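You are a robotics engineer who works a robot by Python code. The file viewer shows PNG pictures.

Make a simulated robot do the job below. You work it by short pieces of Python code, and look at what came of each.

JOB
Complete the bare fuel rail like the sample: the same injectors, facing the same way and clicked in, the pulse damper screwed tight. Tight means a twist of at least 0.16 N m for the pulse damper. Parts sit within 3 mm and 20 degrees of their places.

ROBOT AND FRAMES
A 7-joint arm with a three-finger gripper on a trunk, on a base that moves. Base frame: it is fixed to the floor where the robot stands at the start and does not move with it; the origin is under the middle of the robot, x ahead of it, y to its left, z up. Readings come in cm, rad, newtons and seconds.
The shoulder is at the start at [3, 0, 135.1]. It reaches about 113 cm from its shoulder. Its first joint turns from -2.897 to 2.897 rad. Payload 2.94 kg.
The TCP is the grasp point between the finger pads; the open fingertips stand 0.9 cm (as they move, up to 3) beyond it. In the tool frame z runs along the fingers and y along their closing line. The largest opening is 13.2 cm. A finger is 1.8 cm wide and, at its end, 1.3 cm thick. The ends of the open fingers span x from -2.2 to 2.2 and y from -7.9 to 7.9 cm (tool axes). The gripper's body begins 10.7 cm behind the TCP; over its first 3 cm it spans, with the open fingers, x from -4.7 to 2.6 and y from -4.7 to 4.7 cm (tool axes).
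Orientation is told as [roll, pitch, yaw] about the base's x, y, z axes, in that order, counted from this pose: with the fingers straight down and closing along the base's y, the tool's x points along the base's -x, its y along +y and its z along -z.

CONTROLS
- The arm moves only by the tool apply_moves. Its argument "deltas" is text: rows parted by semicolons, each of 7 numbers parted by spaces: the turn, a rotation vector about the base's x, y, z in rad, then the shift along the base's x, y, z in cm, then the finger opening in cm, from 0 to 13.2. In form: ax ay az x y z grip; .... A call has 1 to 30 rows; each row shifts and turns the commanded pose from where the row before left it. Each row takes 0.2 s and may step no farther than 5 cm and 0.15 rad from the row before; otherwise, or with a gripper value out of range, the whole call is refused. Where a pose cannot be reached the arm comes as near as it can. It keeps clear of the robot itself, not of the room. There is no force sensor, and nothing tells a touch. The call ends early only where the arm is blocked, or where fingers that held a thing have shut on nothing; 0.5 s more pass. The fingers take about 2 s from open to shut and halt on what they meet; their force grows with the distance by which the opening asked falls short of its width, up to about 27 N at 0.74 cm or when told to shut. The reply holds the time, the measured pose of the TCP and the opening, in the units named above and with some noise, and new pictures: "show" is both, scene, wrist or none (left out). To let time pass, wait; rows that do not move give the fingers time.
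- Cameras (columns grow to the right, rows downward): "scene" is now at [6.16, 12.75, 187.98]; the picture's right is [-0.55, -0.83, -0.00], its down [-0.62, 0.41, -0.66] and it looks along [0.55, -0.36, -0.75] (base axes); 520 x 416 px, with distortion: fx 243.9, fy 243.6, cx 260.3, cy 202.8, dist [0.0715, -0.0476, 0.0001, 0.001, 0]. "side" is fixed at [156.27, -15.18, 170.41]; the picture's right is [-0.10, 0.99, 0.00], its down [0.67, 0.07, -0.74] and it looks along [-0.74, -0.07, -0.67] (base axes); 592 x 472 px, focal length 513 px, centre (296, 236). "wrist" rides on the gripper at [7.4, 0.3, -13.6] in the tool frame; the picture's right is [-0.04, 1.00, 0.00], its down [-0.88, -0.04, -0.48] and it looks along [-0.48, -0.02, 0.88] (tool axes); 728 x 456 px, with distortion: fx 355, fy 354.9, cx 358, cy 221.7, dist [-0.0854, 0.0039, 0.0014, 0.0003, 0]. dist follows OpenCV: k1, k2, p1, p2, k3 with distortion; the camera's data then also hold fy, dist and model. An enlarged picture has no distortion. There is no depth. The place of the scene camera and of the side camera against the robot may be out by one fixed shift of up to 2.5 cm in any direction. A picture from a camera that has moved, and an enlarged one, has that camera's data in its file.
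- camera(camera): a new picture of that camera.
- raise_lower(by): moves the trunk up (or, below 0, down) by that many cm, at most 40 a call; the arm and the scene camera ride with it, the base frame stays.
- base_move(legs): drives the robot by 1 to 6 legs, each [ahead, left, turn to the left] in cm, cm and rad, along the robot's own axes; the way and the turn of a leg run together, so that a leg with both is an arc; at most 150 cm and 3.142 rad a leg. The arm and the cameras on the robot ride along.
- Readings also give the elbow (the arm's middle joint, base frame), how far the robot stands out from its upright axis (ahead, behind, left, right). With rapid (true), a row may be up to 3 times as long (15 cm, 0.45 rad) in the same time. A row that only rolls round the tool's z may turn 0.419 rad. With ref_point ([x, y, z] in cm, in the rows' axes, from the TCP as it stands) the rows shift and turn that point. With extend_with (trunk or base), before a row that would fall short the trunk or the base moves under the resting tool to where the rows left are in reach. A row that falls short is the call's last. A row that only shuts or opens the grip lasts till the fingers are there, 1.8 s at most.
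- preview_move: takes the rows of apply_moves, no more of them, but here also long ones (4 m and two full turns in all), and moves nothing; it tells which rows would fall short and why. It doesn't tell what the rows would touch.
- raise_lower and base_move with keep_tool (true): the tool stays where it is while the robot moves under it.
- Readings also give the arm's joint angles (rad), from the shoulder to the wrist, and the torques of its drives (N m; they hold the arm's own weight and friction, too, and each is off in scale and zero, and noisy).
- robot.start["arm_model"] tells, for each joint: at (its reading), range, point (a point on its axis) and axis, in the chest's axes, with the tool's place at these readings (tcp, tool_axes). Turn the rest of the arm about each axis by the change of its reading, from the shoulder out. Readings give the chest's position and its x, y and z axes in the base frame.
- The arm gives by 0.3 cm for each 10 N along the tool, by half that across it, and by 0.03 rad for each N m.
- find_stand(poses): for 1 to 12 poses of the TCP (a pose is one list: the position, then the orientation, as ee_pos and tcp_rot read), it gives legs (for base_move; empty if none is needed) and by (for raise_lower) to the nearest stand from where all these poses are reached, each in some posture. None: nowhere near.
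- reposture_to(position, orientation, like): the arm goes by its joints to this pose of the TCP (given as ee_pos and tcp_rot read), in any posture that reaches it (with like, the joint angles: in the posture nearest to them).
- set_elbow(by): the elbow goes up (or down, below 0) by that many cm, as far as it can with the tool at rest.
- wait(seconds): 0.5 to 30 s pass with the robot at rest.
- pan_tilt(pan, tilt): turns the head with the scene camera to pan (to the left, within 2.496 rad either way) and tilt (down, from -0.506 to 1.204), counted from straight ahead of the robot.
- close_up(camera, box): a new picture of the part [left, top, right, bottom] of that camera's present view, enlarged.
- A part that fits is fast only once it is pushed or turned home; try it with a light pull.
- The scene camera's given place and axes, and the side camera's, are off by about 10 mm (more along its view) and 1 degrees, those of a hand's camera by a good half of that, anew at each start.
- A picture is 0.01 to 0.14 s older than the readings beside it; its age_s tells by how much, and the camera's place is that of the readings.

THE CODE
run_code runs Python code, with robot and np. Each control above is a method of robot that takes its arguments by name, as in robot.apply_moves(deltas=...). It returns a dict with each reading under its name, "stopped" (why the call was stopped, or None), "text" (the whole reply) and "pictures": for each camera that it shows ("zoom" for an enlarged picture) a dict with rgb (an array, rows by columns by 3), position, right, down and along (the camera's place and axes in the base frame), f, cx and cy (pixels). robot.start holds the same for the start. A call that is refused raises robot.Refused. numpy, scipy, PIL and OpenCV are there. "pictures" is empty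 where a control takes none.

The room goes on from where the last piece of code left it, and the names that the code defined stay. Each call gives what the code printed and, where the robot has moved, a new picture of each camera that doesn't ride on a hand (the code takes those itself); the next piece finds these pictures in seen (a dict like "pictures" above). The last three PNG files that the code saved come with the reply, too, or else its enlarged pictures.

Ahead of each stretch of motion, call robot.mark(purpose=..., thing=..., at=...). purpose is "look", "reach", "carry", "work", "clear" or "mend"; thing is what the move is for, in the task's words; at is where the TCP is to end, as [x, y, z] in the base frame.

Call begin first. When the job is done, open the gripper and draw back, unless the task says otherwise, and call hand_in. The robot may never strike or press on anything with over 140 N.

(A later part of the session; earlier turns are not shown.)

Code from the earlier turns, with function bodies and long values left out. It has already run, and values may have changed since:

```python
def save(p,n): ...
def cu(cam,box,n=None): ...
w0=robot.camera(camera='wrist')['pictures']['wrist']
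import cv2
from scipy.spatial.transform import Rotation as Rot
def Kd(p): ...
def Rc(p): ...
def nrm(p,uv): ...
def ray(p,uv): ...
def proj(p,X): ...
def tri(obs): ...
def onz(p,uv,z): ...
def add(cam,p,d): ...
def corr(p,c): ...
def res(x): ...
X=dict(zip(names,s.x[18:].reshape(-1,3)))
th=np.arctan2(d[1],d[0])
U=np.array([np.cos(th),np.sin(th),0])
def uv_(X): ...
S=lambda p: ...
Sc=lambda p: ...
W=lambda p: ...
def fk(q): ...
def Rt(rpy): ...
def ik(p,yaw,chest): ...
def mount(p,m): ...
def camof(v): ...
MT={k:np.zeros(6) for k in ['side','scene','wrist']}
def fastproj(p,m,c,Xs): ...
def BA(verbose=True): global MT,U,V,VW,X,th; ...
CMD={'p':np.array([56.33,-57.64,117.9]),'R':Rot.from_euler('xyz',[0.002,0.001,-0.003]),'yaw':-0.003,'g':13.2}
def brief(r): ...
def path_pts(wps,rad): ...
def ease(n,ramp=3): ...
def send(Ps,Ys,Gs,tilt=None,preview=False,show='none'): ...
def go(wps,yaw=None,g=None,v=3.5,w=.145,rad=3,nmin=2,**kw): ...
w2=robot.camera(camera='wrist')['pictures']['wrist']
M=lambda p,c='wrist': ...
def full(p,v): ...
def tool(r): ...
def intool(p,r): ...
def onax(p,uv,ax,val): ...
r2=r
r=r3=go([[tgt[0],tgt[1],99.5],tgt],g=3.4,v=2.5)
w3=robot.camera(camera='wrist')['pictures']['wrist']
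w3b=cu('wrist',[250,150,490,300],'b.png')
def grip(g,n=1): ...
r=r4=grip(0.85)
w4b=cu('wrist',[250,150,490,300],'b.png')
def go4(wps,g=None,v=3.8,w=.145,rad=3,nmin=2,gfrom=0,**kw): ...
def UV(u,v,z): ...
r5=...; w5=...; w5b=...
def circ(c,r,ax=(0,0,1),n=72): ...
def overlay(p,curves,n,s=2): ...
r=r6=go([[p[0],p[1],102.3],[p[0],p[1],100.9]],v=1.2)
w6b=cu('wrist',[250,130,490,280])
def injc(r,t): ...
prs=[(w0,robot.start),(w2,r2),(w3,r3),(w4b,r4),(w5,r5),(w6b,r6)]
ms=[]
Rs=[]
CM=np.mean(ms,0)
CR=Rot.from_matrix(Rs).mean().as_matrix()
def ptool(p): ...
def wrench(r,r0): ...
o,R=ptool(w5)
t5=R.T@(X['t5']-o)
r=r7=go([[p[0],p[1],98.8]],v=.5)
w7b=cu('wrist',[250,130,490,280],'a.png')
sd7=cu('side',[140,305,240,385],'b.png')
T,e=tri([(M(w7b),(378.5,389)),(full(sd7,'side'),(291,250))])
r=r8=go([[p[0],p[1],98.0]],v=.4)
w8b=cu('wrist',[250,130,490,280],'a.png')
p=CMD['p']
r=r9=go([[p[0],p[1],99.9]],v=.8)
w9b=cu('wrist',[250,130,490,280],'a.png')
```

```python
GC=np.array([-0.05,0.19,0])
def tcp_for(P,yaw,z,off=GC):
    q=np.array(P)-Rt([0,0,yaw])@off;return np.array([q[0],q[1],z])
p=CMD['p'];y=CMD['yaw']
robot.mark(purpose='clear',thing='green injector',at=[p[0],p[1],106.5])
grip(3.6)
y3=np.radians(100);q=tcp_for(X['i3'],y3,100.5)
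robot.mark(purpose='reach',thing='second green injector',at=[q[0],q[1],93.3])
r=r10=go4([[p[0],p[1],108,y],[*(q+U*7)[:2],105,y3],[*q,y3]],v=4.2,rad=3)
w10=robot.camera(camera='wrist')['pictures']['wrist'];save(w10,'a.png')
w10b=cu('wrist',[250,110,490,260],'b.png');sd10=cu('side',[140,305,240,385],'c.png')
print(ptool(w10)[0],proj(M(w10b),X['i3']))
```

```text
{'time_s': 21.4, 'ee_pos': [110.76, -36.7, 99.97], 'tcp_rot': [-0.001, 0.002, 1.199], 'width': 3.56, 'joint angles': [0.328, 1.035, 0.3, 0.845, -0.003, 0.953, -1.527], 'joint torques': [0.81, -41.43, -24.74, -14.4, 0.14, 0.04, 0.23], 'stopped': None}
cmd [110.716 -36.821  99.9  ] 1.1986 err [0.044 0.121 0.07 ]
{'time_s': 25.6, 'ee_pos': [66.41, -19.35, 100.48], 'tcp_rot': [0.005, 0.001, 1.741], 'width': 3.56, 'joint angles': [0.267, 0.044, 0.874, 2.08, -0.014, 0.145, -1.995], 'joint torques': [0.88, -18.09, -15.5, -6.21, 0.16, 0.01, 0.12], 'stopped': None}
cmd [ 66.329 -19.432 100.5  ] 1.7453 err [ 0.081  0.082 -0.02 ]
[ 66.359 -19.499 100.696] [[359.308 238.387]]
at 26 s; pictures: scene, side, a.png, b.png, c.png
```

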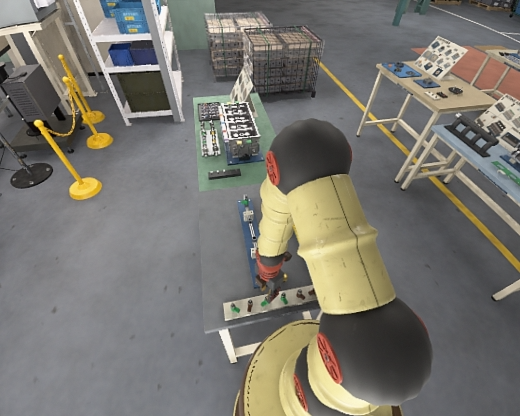

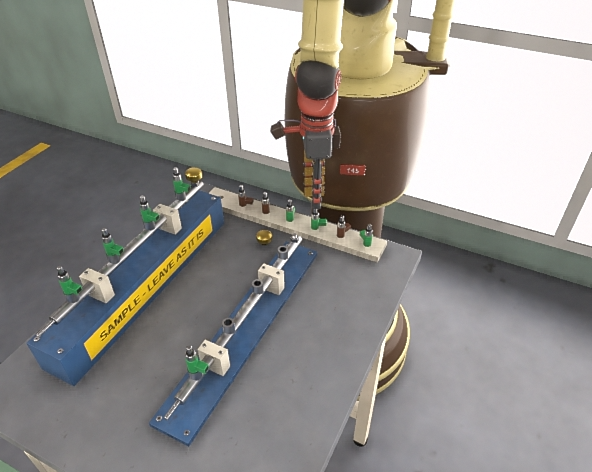

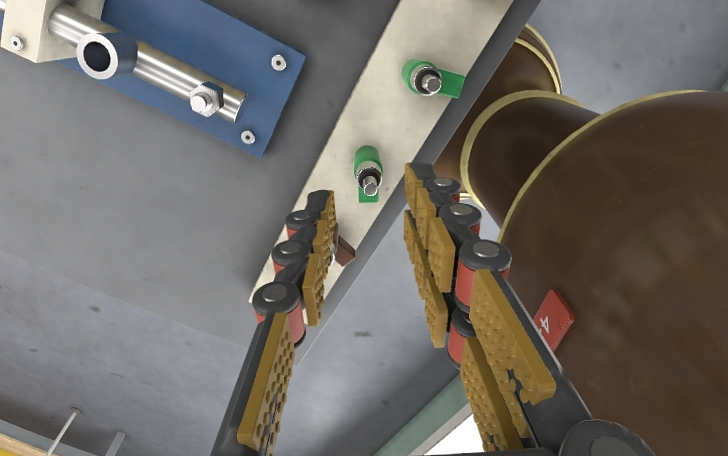

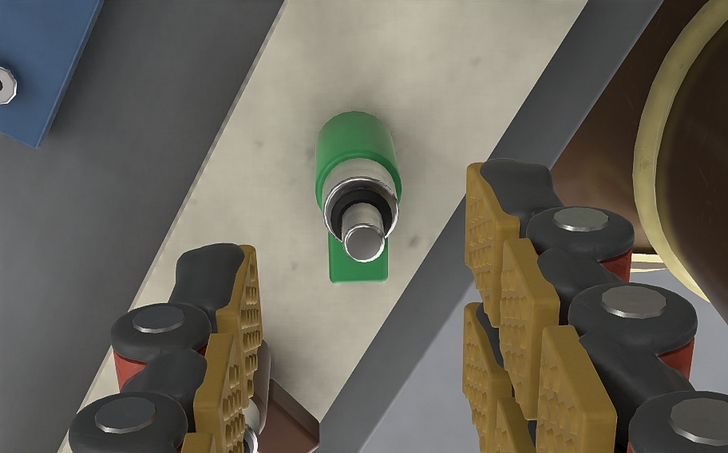

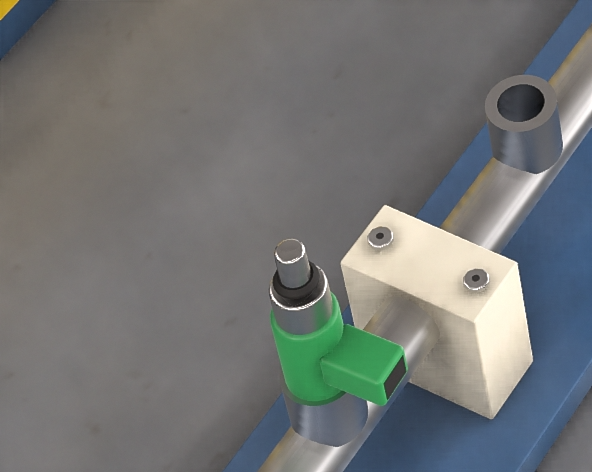

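```python
w10c=cu('wrist',[60,10,300,160],'a.png');w10d=cu('wrist',[360,30,520,130],'b.png')
def intool(p):
    o,R=ptool(p);q=dict(mount(p,MT['wrist']));q['position']=R.T@(q['position']-o)
    for k in('right','down','along'):q[k]=R.T@q[k]
    return q
t=intool(w10b);a=onax(t,(364.5,243),2,100.52-95.33);b=onax(t,(359,282),2,100.52-91.8);print(a,b-a,np.degrees(np.arctan2((b-a)[1],-(b-a)[0])))
t=intool(w3b);print(onax(t,(374.5,322),2,93.33-95.33));t=intool(w4b);print(onax(t,(378,329),2,93.35-95.33))
```

```text
[-0.149  0.276  5.19 ] [-2.514 -0.065  3.53 ] -1.4809337107566316
[ 0.07   0.149 -2.   ]
[-0.058  0.194 -1.98 ]
at 26 s; pictures: a.png, b.png
```

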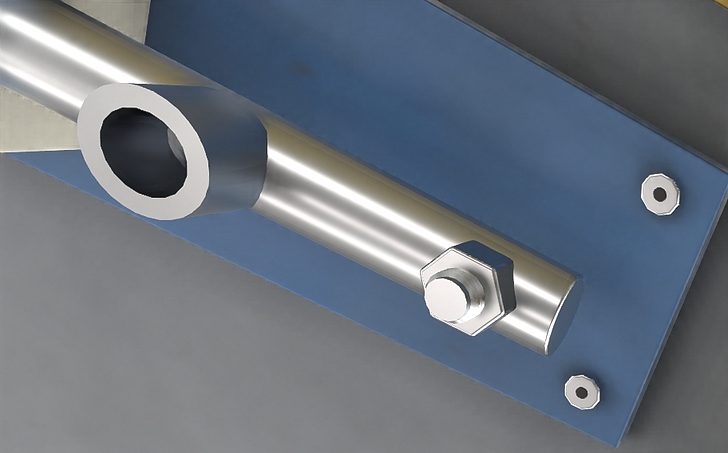

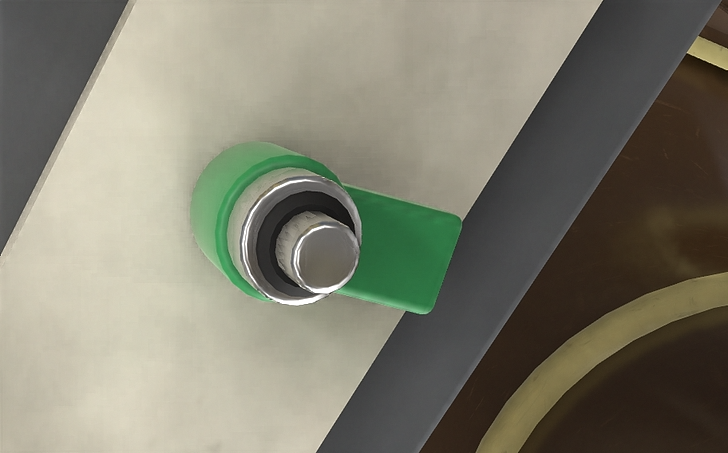

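```python
add('w10',w10b,dict(i3=(364.5,243)));add('w10',w10c,dict(c1=(143.5,152),stud=(446,299),b2=(659.5,194.5),b1=(581.5,392.5)));add('w10',w10d,dict(i4=(325,257.5)))
BA()
e=onz(full(w10d,'w10'),(446,265),91.8)-X['i4'];print('i4 dir',e,np.degrees(np.arctan2(e[1],e[0])))
o,R=ptool(w10b);d=R@(a-GC);d[2]=0;print(d)
p=CMD['p']+d;y3=np.radians(98.5)
r=r11=go([[p[0],p[1],98.3],[p[0],p[1],93.2]],yaw=y3,v=2.2)
w11b=cu('wrist',[250,150,490,300],'a.png');print(ptool(w11b)[0])
def tipmatch(p,ref,uv,h=34):
    a_=cv2.cvtColor(ref['rgb'],cv2.COLOR_RGB2GRAY);b_=cv2.cvtColor(p['rgb'],cv2.COLOR_RGB2GRAY)
    u,v=int(uv[0]),int(uv[1]);T=a_[v-h:v+h,u-h:u+h];m=cv2.matchTemplate(b_[v-h-40:v+h+40,u-h-40:u+h+40],T,cv2.TM_CCOEFF_NORMED)
    _,s,_,l=cv2.minMaxLoc(m);return (uv[0]+l[0]-40,uv[1]+l[1]-40),s
uv,s=tipmatch(w11b,w3b,(374.5,322));off=onax(intool(w11b),uv,2,r['ee_pos'][2]-95.33);print(uv,s,off)
if s>.5 and np.abs(off-GC)[:2].max()<.16:
    r=r12=grip(0.85);w12b=cu('wrist',[250,150,490,300],'b.png');print(ptool(w12b)[0])
```

```text
rms 0.612404947876797 max 3.772242970387327 -21.167519500461225
{'side': array([ 0.453,  1.519, -0.139, -0.001, -0.001,  0.008]), 'scene': array([-0.252,  0.664, -1.14 ,  0.003,  0.002, -0.017]), 'wrist': array([-0.584, -0.478, -0.36 , -0.002,  0.005,  0.   ])}
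scene0 [ 0.074  0.089 -0.177 -0.002 -0.    -0.   ]
scene1 [-0.002 -0.001  0.003  0.     0.     0.   ]
side [ 0.  0. -0. -0. -0. -0.]
w0 [ 0.099 -0.141 -0.072 -0.003 -0.003  0.   ]
w1 [-0.036  0.007  0.006  0.001 -0.    -0.002]
w10 [ 0.031 -0.004 -0.074 -0.001 -0.001  0.001]
w2 [-0.    -0.016  0.018  0.001  0.     0.001]
w3 [ 0.006 -0.006  0.038 -0.001 -0.001 -0.   ]
w5 [-0.003  0.02  -0.002  0.    -0.    -0.   ]
i1 [70.847 -7.127 95.384] [68.64  18.937 95.384] [0.068 0.06  0.503]
i3 [ 66.094 -19.402  95.384] [68.641  5.773 95.384] [0.04  0.042 0.503]
i4 [ 63.759 -25.542  95.381] [68.68  -0.795 95.381] [0.036 0.035 0.503]
i7 [ 56.725 -43.914  95.384] [ 68.755 -20.468  95.384] [0.036 0.036 0.503]
c1 [ 80.699 -25.169  95.797] [84.342  5.669 95.797] [0.046 0.042 0.503]
c2 [ 90.672 -29.07   95.79 ] [95.051  5.633 95.79 ] [0.049 0.052 0.503]
c3 [100.571 -32.87   95.788] [105.654   5.663  95.788] [0.052 0.058 0.503]
c4 [110.509 -36.712  95.786] [116.31    5.669  95.786] [0.063 0.068 0.503]
stud [ 75.662 -23.227  95.567] [78.945  5.661 95.567] [0.041 0.039 0.503]
i4 dir [-2.566  0.215 -3.581] 175.20746060531238
[-0.127  0.073  0.   ]
{'time_s': 27.4, 'ee_pos': [66.31, -19.3, 93.26], 'tcp_rot': [0.0, 0.002, 1.716], 'width': 3.56, 'joint angles': [0.269, 0.202, 0.986, 1.953, -0.113, -0.003, -1.874], 'joint torques': [1.4, -20.2, -14.76, -3.1, 0.28, -0.02, 0.08], 'stopped': None}
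cmd [ 66.202 -19.359  93.2  ] 1.7191 err [0.108 0.059 0.06 ]
[ 66.222 -19.259  93.256]
(374.5, 282) 0.5428415536880493 [ 0.723  0.127 -2.07 ]
at 27 s; pictures: scene, side, a.png
```

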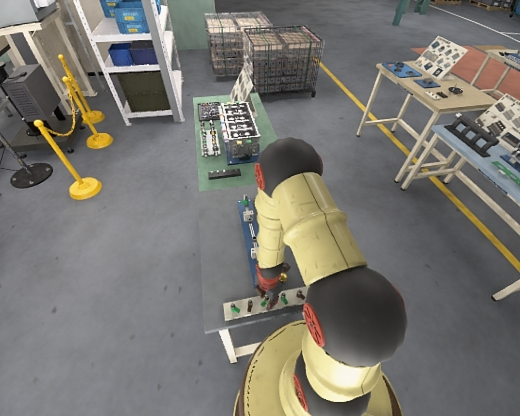

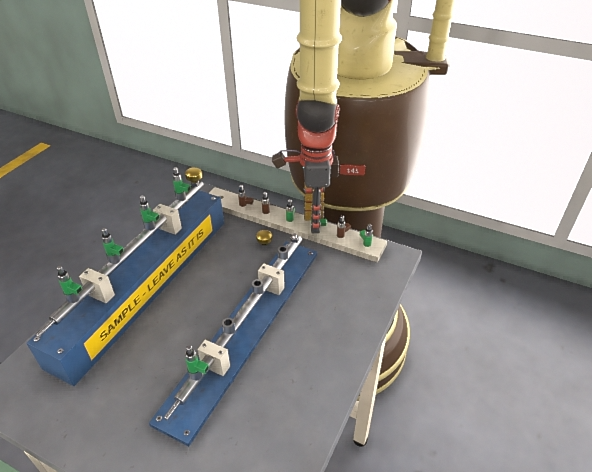

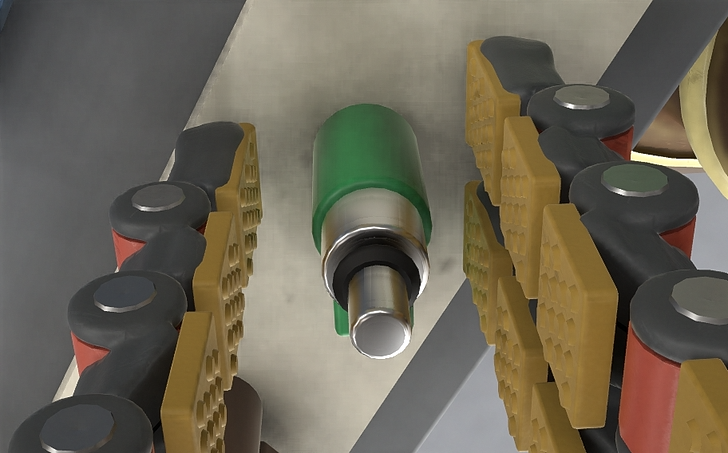

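```python
r=r12=grip(0.85);w12b=cu('wrist',[250,150,490,300]);print(ptool(w12b)[0])
YA=th+np.pi/2
if 1.6<r['width']<2.0:
    p=CMD['p'];y=CMD['yaw'];q=tcp_for(X['c3'],YA,102.2,np.array([-0.05,0.22,0]))
    robot.mark(purpose='carry',thing='second green injector',at=[q[0],q[1],99.4])
    r=r13=go4([[p[0],p[1],105,y],[q[0],q[1],105,YA],[*q,YA]],v=3.8,rad=3.5)
    w13b=cu('wrist',[250,130,490,280],'a.png');sd13=cu('side',[175,260,275,340],'b.png')
    print(ptool(w13b)[0],proj(M(w13b),X['c3']))
```

```text
{'time_s': 28.5, 'ee_pos': [66.32, -19.22, 93.11], 'tcp_rot': [0.002, 0.0, 1.716], 'width': 1.8, 'joint angles': [0.267, 0.204, 0.986, 1.951, -0.112, -0.003, -1.874], 'joint torques': [0.87, -20.78, -14.64, -5.01, 0.11, 0.05, 0.19], 'stopped': None}
cmd [ 66.202 -19.359  93.2  ] 1.7191 err [ 0.118  0.139 -0.09 ]
[ 66.394 -19.238  93.217]
{'time_s': 32.8, 'ee_pos': [100.88, -32.94, 102.33], 'tcp_rot': [0.001, 0.002, 1.204], 'width': 1.8, 'joint angles': [0.325, 0.721, 0.428, 1.251, -0.002, 0.738, -1.531], 'joint torques': [0.37, -35.53, -22.99, -14.1, 0.12, 0.07, 0.3], 'stopped': None}
cmd [100.758 -32.996 102.2  ] 1.2014 err [0.122 0.056 0.13 ]
[100.896 -32.898 102.373] [[364.052 144.236]]
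at 33 s; pictures: scene, side, a.png, b.png
```

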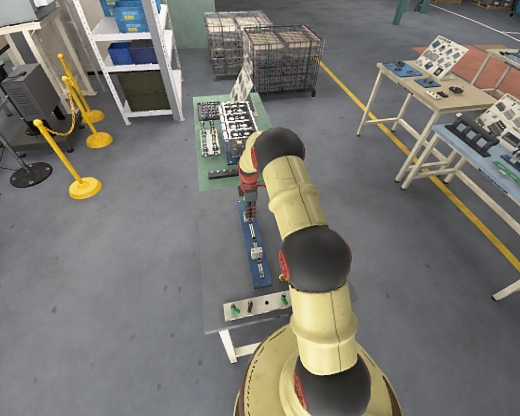

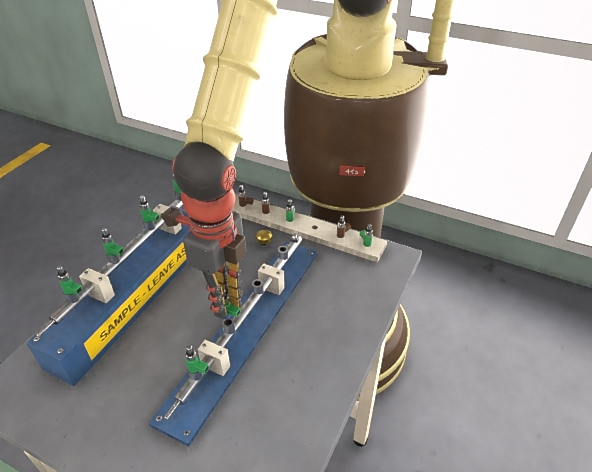

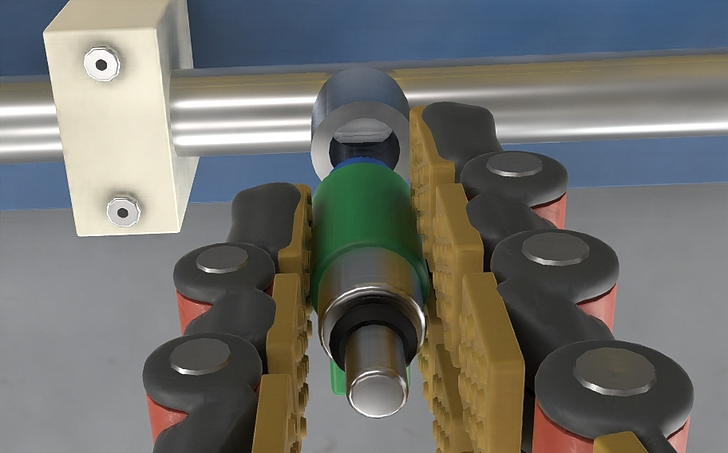

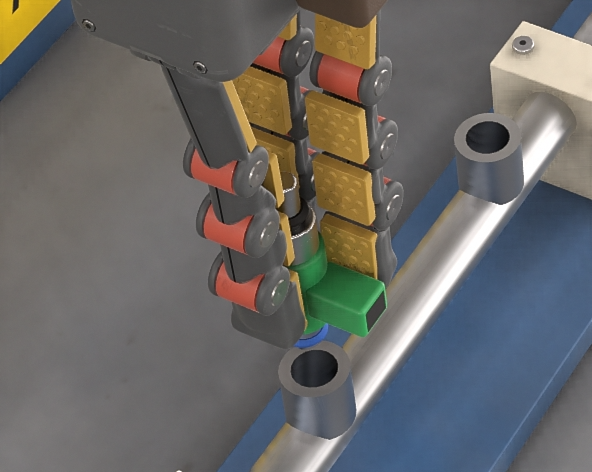

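```python
t=intool(w13b)
cup=onax(t,(364.5,149),2,102.33-95.79);tip=onax(t,(377.5,394.5),2,93.2-95.385);print(cup,tip)
t=intool(w5b);print(onax(t,(349,122),2,103.87-95.79),onax(t,(378.5,389),2,93.35-95.385))
t=intool(w6b);print(onax(t,(362,172),2,100.9-95.79))
def toolover(p,tip,cup,n):
    z=np.array([0,0,1.]);overlay(intool(p),[circ(tip,.4),circ(tip+z*5.75,.9),circ(tip+z*6.7,.68),circ(cup,.7),circ(cup,1.08)],n)
toolover(w13b,tip,cup,'a.png')
```

```text
[-0.015  0.299  6.54 ] [-0.005  0.146 -2.185]
[0.014 0.021 8.08 ] [-0.021  0.167 -2.035]
[0.084 0.2   5.11 ]
at 33 s; pictures: a.png
```

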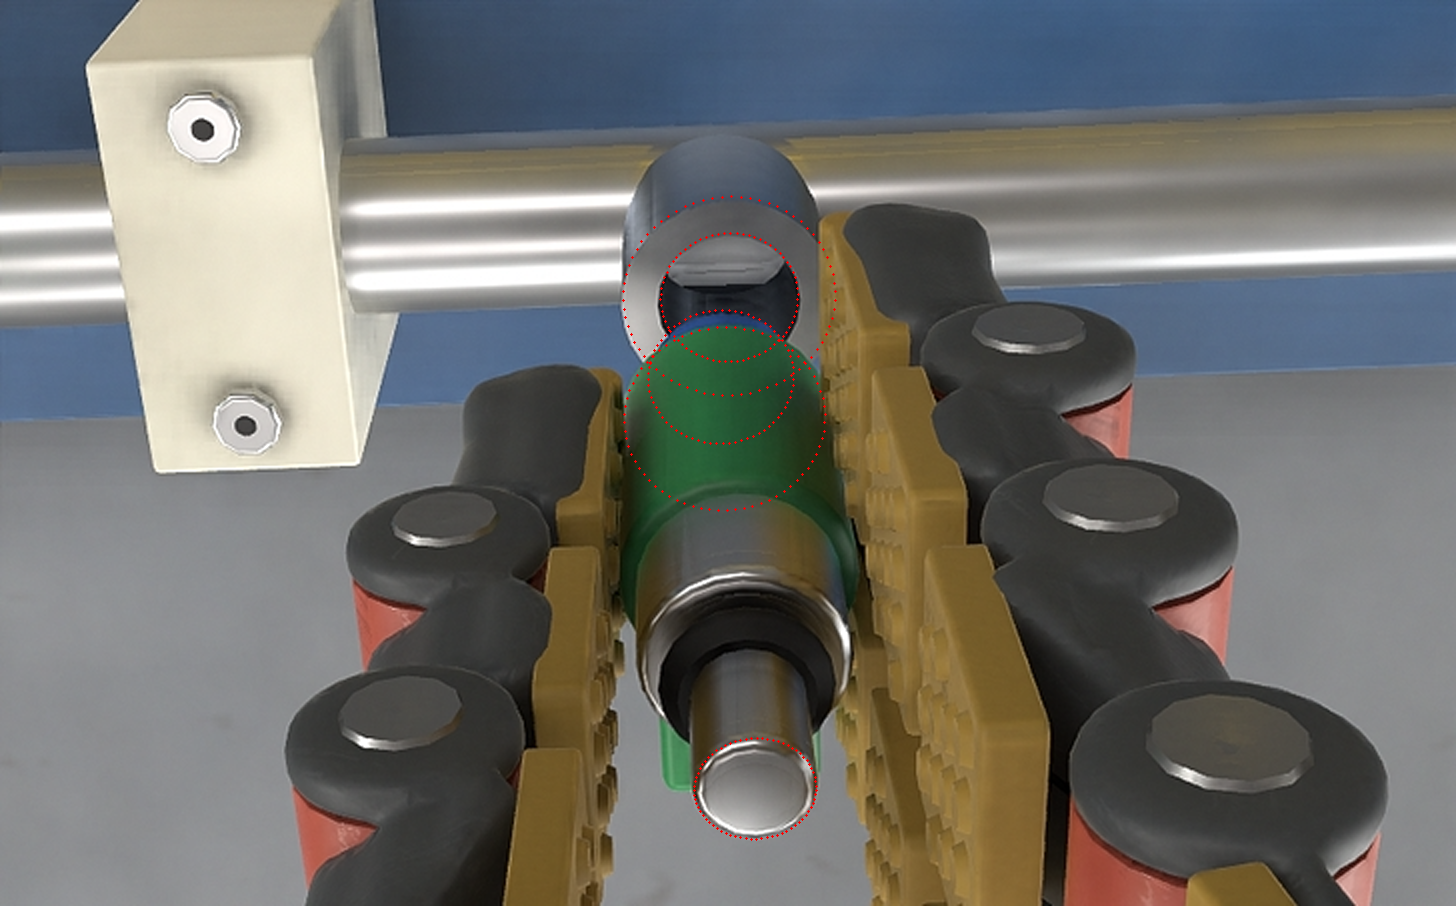

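```python
def insert(d,rfree,zseat,name,yaw=None,over=1.2):
    p=CMD['p']+np.array([d[0],d[1],0]);ez=rfree['ee_pos'][2]-CMD['p'][2]
    r=go([[p[0],p[1],zseat+2.0],[p[0],p[1],zseat+.35]],yaw=yaw,v=.8,rad=.5)
    F=wrench(r,rfree);print('entered',F)
    if r['ee_pos'][2]>zseat+.8: print('NOT IN');return False
    robot.mark(purpose='work',thing=name,at=[p[0],p[1],zseat])
    r=go([[p[0],p[1],zseat-over]],v=.6);print('press',wrench(r,rfree));zp=r['ee_pos'][2]
    wa=cu('wrist',[250,130,490,280],'a.png');zp=(zp+ptool(wa)[0][2])/2
    r=go([[p[0],p[1],zp+.35]],v=.8);print('pull',wrench(r,rfree))
    wb=cu('wrist',[250,130,490,280],'b.png');print('z pressed',zp,'pulled',(r['ee_pos'][2]+ptool(wb)[0][2])/2)
    return wa,wb
d=ptool(w13b)[1]@np.r_[(cup-tip)[:2],0];print(d)
res2=insert(d,r13,99.38,'second green injector',yaw=YA+.02)
sd=cu('side',[175,260,275,340],'c.png')
```

```text
[-0.139  0.064  0.   ]
{'time_s': 34.3, 'ee_pos': [100.76, -32.87, 99.76], 'tcp_rot': [0.0, 0.002, 1.221], 'width': 1.8, 'joint angles': [0.325, 0.728, 0.494, 1.204, -0.003, 0.709, -1.546], 'joint torques': [1.09, -35.23, -23.66, -12.85, 0.1, 0.11, 0.17], 'stopped': None}
cmd [100.619 -32.932  99.73 ] 1.2214 err [0.141 0.062 0.03 ]
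entered [ 2.525  0.477 -0.536 -0.257  0.67  -0.136]
{'time_s': 35.4, 'ee_pos': [100.68, -32.91, 99.28], 'tcp_rot': [-0.002, 0.002, 1.221], 'width': 1.8, 'joint angles': [0.323, 0.752, 0.487, 1.185, -0.005, 0.712, -1.545], 'joint torques': [-0.01, -23.21, -13.75, -9.29, 0.25, -1.53, 0.21], 'stopped': None}
cmd [100.619 -32.932  98.18 ] 1.2214 err [0.061 0.022 1.1  ]
press [ 0.519 -0.577 20.321  0.408  1.788 -0.1  ]
{'time_s': 36.1, 'ee_pos': [100.69, -32.91, 99.28], 'tcp_rot': [0.0, 0.002, 1.221], 'width': 1.8, 'joint angles': [0.323, 0.735, 0.492, 1.201, -0.005, 0.705, -1.545], 'joint torques': [0.4, -39.04, -26.04, -14.88, 0.45, -0.16, 0.1], 'stopped': None}
cmd [100.619 -32.932  99.655] 1.2214 err [ 0.071  0.022 -0.375]
pull [ 2.48  -0.47  -5.515 -0.52   1.098 -0.214]
z pressed 99.30546885976143 pulled 99.3719393178796
at 36 s; pictures: scene, side, a.png, b.png, c.png
```

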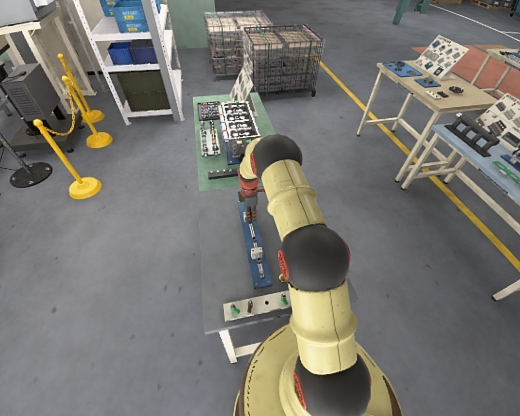

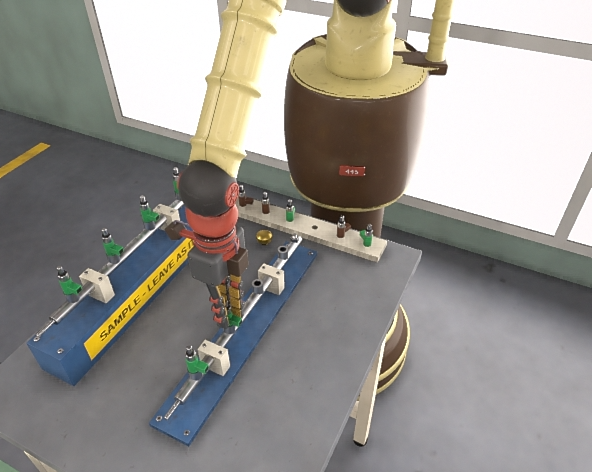

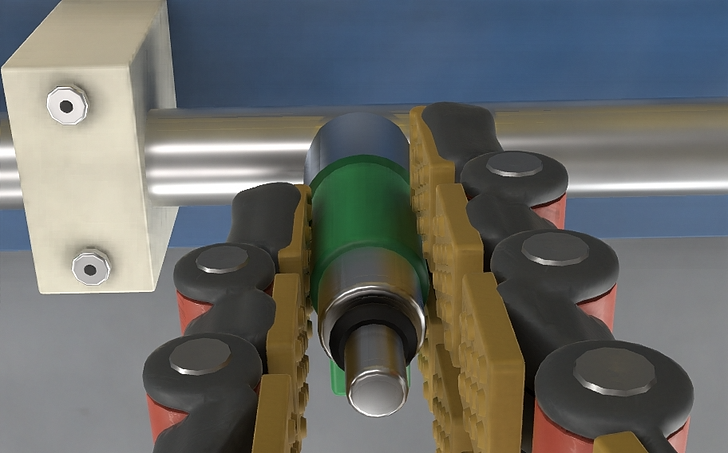

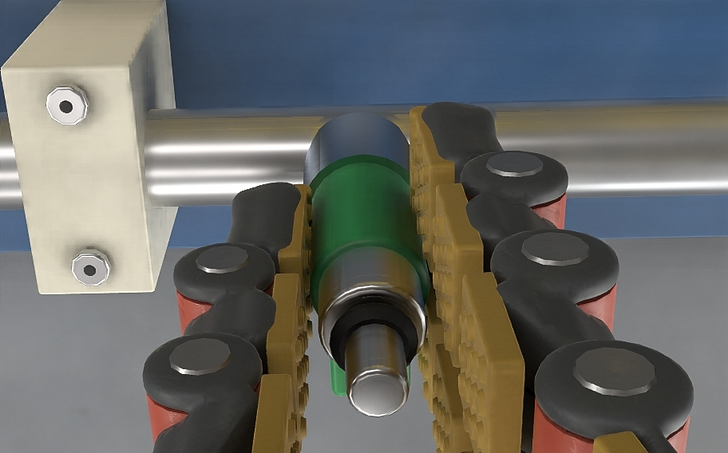

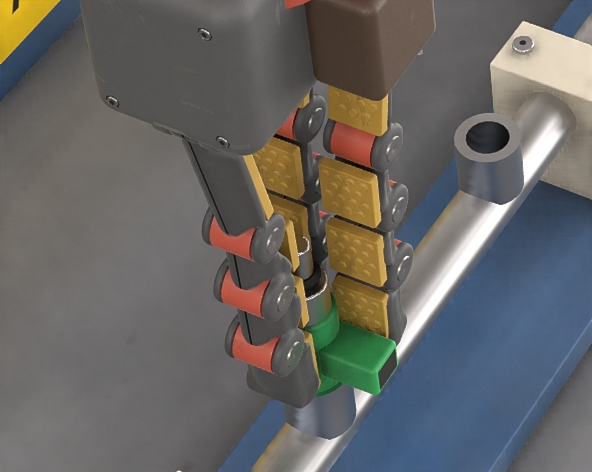

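```python
GC=np.array([0.0,0.16,0]);EB=np.array([0.09,0.07,0])
p=CMD['p'];y=CMD['yaw']
robot.mark(purpose='clear',thing='second green injector',at=[p[0],p[1],106.5])
grip(3.6)
y1=np.radians(30);q=tcp_for(X['i1'],y1,100.5,GC)-EB
robot.mark(purpose='reach',thing='third green injector',at=[q[0],q[1],93.3])
dd=(p-q);dd[2]=0;dd/=np.linalg.norm(dd)
r=r14=go4([[p[0],p[1],108,y],[*(q+dd*6)[:2],105,y1],[*q,y1]],v=4.2,rad=3)
w14=robot.camera(camera='wrist')['pictures']['wrist'];save(w14,'a.png')
w14b=cu('wrist',[250,110,490,260],'b.png');sd14=cu('side',[160,280,270,390],'c.png')
print(ptool(w14)[0],proj(M(w14b),X['i1']))
```

```text
{'time_s': 37.3, 'ee_pos': [100.75, -32.86, 99.72], 'tcp_rot': [0.001, 0.002, 1.221], 'width': 3.56, 'joint angles': [0.323, 0.731, 0.492, 1.204, -0.003, 0.71, -1.546], 'joint torques': [1.07, -36.2, -22.38, -12.81, 0.1, -0.1, 0.18], 'stopped': None}
cmd [100.619 -32.932  99.655] 1.2214 err [0.131 0.072 0.065]
{'time_s': 41.3, 'ee_pos': [70.9, -7.25, 100.48], 'tcp_rot': [-0.002, 0.004, 0.525], 'width': 3.56, 'joint angles': [-0.106, 0.096, 0.845, 2.007, -0.007, 0.194, -0.414], 'joint torques': [0.84, -19.32, -16.92, -7.6, 0.23, 0.13, 0.13], 'stopped': None}
cmd [ 70.837  -7.335 100.5  ] 0.5236 err [ 0.063  0.085 -0.02 ]
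[ 70.912  -7.335 100.493] [[363.207 239.844]]
at 41 s; pictures: scene, side, a.png, b.png, c.png
```

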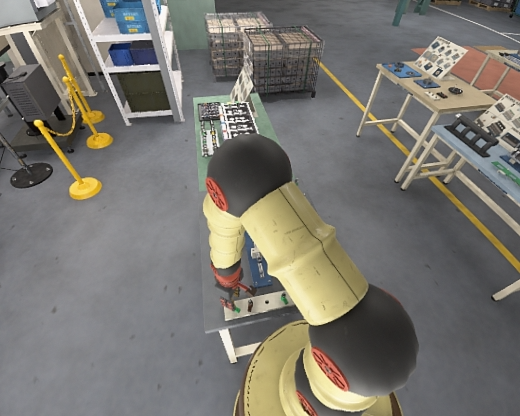

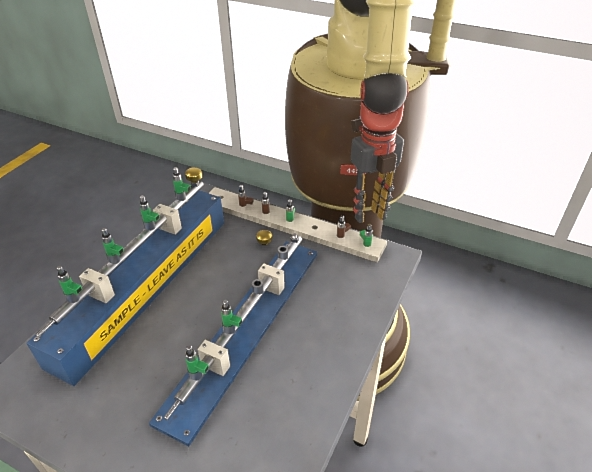

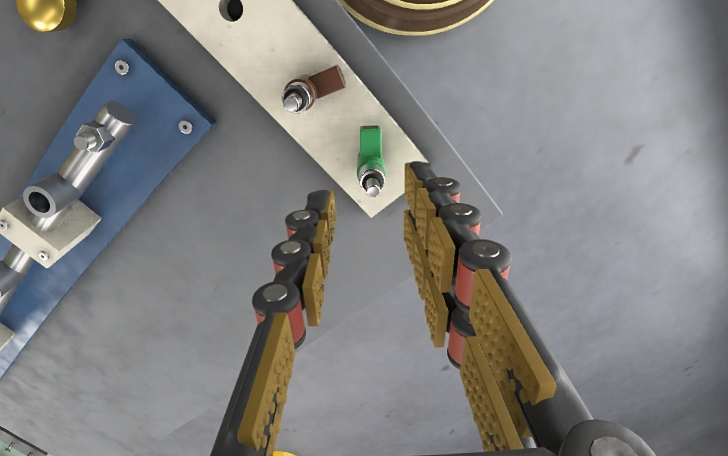

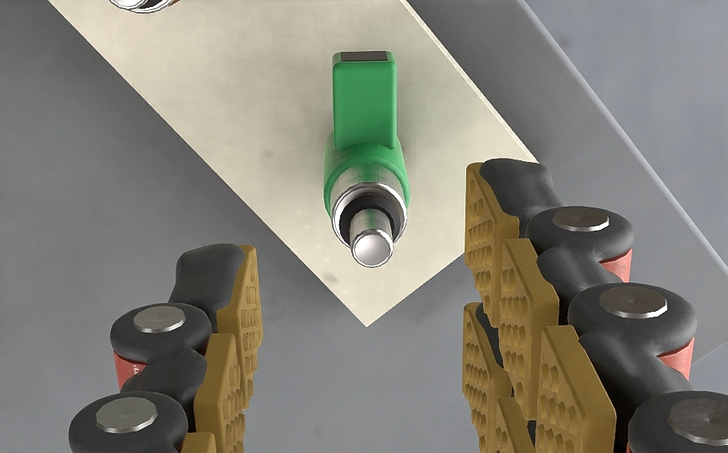

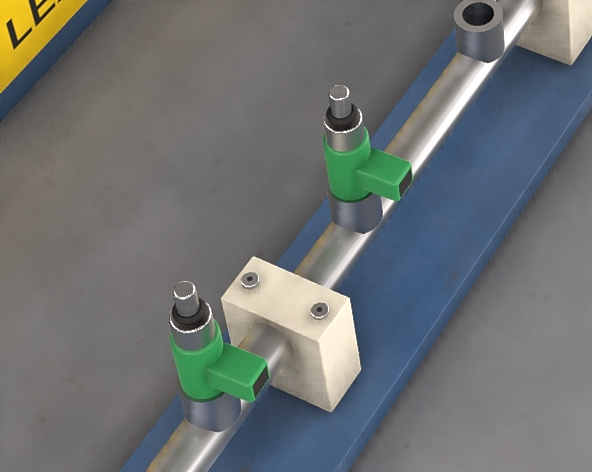

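```python
w14c=cu('wrist',[0,0,240,150],'b.png')
t=intool(w14b);a=onax(t,(372.5,248),2,100.5-95.385);b=onax(t,(364,62),2,100.5-91.85);da=np.arctan2(-(b-a)[1],(b-a)[0]);print(a,b-a,np.degrees(da))
add('w14',w14b,dict(i1=(372.5,248)))
o,R=ptool(w14b);d=R@(a-GC);d[2]=0;print(d)
p=CMD['p']+d
r=r15=go([[p[0],p[1],98.3],[p[0],p[1],93.25]],yaw=CMD['yaw']+da,v=2.2)
w15b=cu('wrist',[250,130,490,280],'a.png');print(ptool(w15b)[0])
```

```text
[-0.24   0.4    5.115] [2.724 0.032 3.535] -0.6803150177997591
[0.085 0.314 0.   ]
{'time_s': 43.1, 'ee_pos': [70.95, -6.86, 93.26], 'tcp_rot': [-0.002, 0.003, 0.517], 'width': 3.56, 'joint angles': [-0.119, 0.237, 0.958, 1.871, -0.031, 0.073, -0.367], 'joint torques': [1.13, -19.62, -16.23, -4.7, 0.09, 0.12, 0.2], 'stopped': None}
cmd [70.922 -7.022 93.25 ] 0.5117 err [0.028 0.162 0.01 ]
[70.919 -6.951 93.297]
at 43 s; pictures: scene, side, b.png, a.png
```

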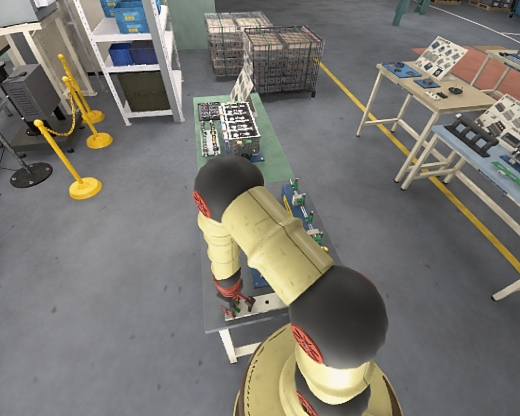

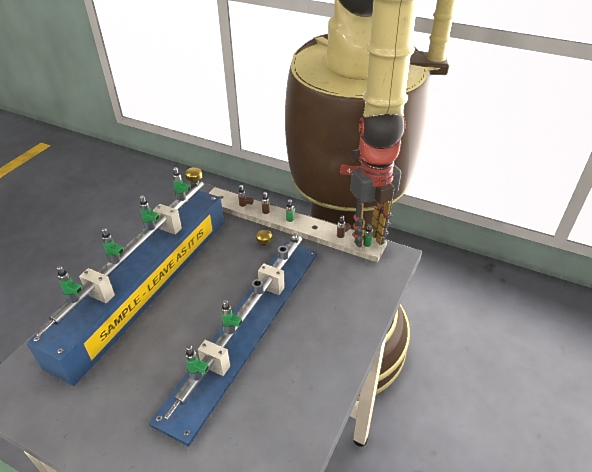

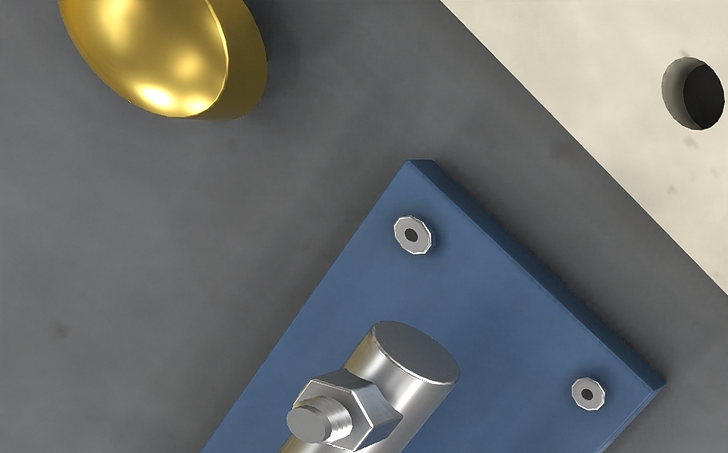

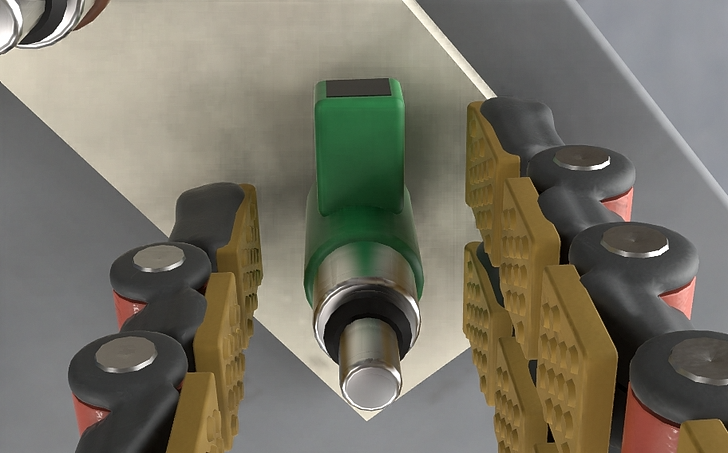

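```python
add('w14',w14c,dict(b2=(411,235),b1=(587,394),stud=(308,424)))
add('w13',w13b,dict(c3=(364.5,149),k2b=(101,65),k2a=(122.5,213)))
BA(False);print({k:X[k] for k in ['i4','c1','c2','stud']},MT['wrist'])
r=r16=grip(0.85);w16b=cu('wrist',[250,130,490,280]);print(ptool(w16b)[0])
YB=th-np.pi/2
if 1.6<r['width']<2.0:
    p=CMD['p'];y=CMD['yaw'];q=tcp_for(X['c2'],YB,102.4,GC)-EB
    robot.mark(purpose='carry',thing='third green injector',at=[q[0],q[1],99.4])
    r=r17=go4([[p[0],p[1],99.5,y],[*(p+(q-p)*.3)[:2],105,y+(YB-y)*.3],[q[0],q[1],105,YB],[*q,YB]],v=3.8,rad=3)
    w17=robot.camera(camera='wrist')['pictures']['wrist'];save(w17,'c.png')
    w17b=cu('wrist',[250,130,490,280],'a.png');sd17=cu('side',[205,222,305,302],'b.png')
    print(ptool(w17b)[0],proj(M(w17b),X['c2']))
```

```text
{'i4': array([ 63.772, -25.495,  95.297]), 'c1': array([ 80.744, -25.133,  95.715]), 'c2': array([ 90.725, -29.043,  95.709]), 'stud': array([ 75.703, -23.174,  95.459])} [-0.616 -0.523 -0.348 -0.002  0.004  0.001]
{'time_s': 44.0, 'ee_pos': [70.92, -6.93, 93.37], 'tcp_rot': [-0.001, 0.005, 0.506], 'width': 1.8, 'joint angles': [-0.12, 0.236, 0.962, 1.871, -0.04, 0.073, -0.349], 'joint torques': [0.95, -21.1, -15.25, -5.02, 0.0, 0.06, 0.22], 'stopped': None}
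cmd [70.922 -7.022 93.25 ] 0.5117 err [-0.002  0.092  0.12 ]
[70.835 -6.902 93.3  ]
{'time_s': 49.5, 'ee_pos': [90.6, -29.1, 102.33], 'tcp_rot': [0.004, 0.001, -1.939], 'width': 1.8, 'joint angles': [0.319, 0.428, 0.668, 1.477, 0.005, 0.562, 1.611], 'joint torques': [1.27, -29.99, -21.55, -11.8, 0.23, -0.11, 0.18], 'stopped': None}
cmd [ 90.486 -29.055 102.4  ] -1.941 err [ 0.114 -0.045 -0.07 ]
[ 90.67  -28.982 102.306] [[355.167 152.681]]
at 50 s; pictures: scene, side, c.png, a.png, b.png
```

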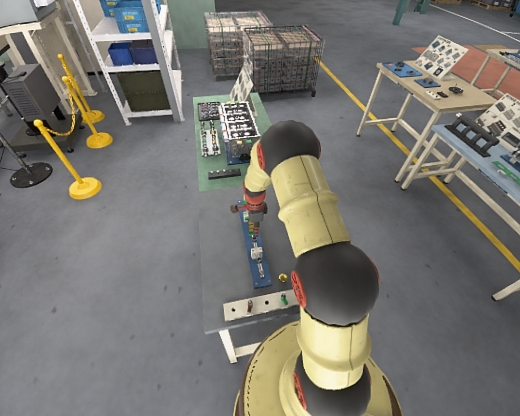

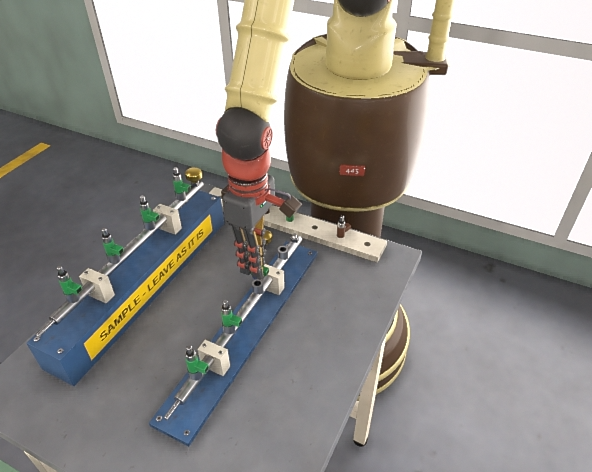

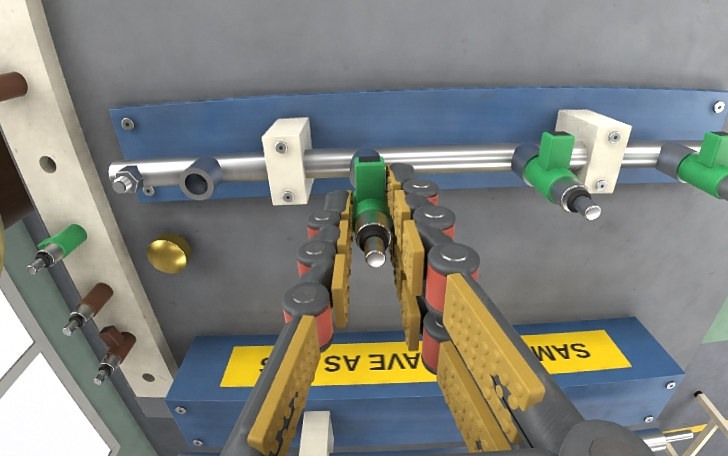

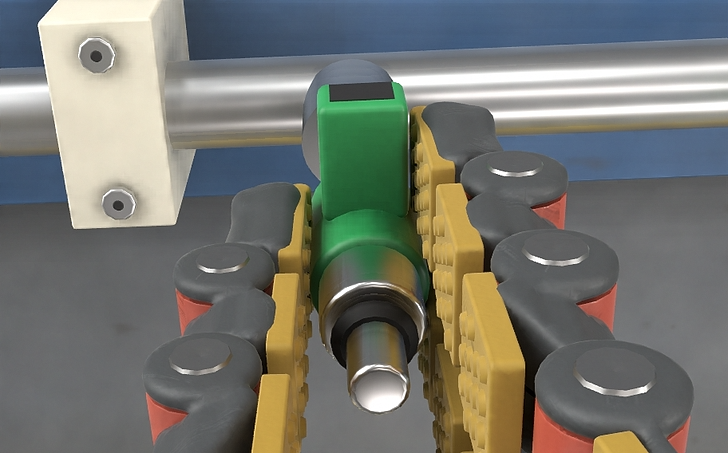

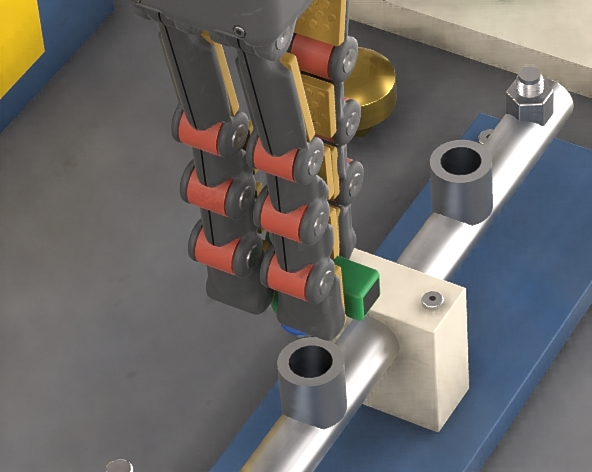

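```python
w17c=cu('wrist',[90,100,330,290],'b.png')
t=intool(w17b);zc_=X['c2'][2];zt_=X['i1'][2]
cup=onax(t,(355.5,140),2,102.33-zc_);tip=onax(t,(379.5,389.5),2,93.31-zt_);print(cup,tip)
ka=onax(t,(96,56),2,102.33-X['k1a'][2]);kb=onax(t,(118,205.5),2,102.33-X['k1a'][2]);print(ka,kb,(ka+kb)/2+ptool(w17b)[1].T@(X['c2']-(X['k1a']+X['k1b'])/2))
z=np.array([0,0,1.])
overlay(t,[circ(tip,.4),circ(tip+z*3.05,.9),circ(tip+z*5.75,.9),circ(cup,1.08),circ(cup+z*1.9,1.08)],'a.png')
R=ptool(w17b)[1];Tw=X['c2']+R@(tip-cup)
overlay(full(sd17,'side'),[circ(Tw-z*5.75,.9),circ(Tw-z*6.7,.68),circ(X['c2'],1.08)],'c.png')
```

```text
[0.212 0.072 6.621] [ 0.002  0.133 -1.991]
[ 1.839 -5.221  7.82 ] [-1.56  -5.233  7.82 ] [0.092 0.13  6.636]
at 50 s; pictures: b.png, a.png, c.png
```

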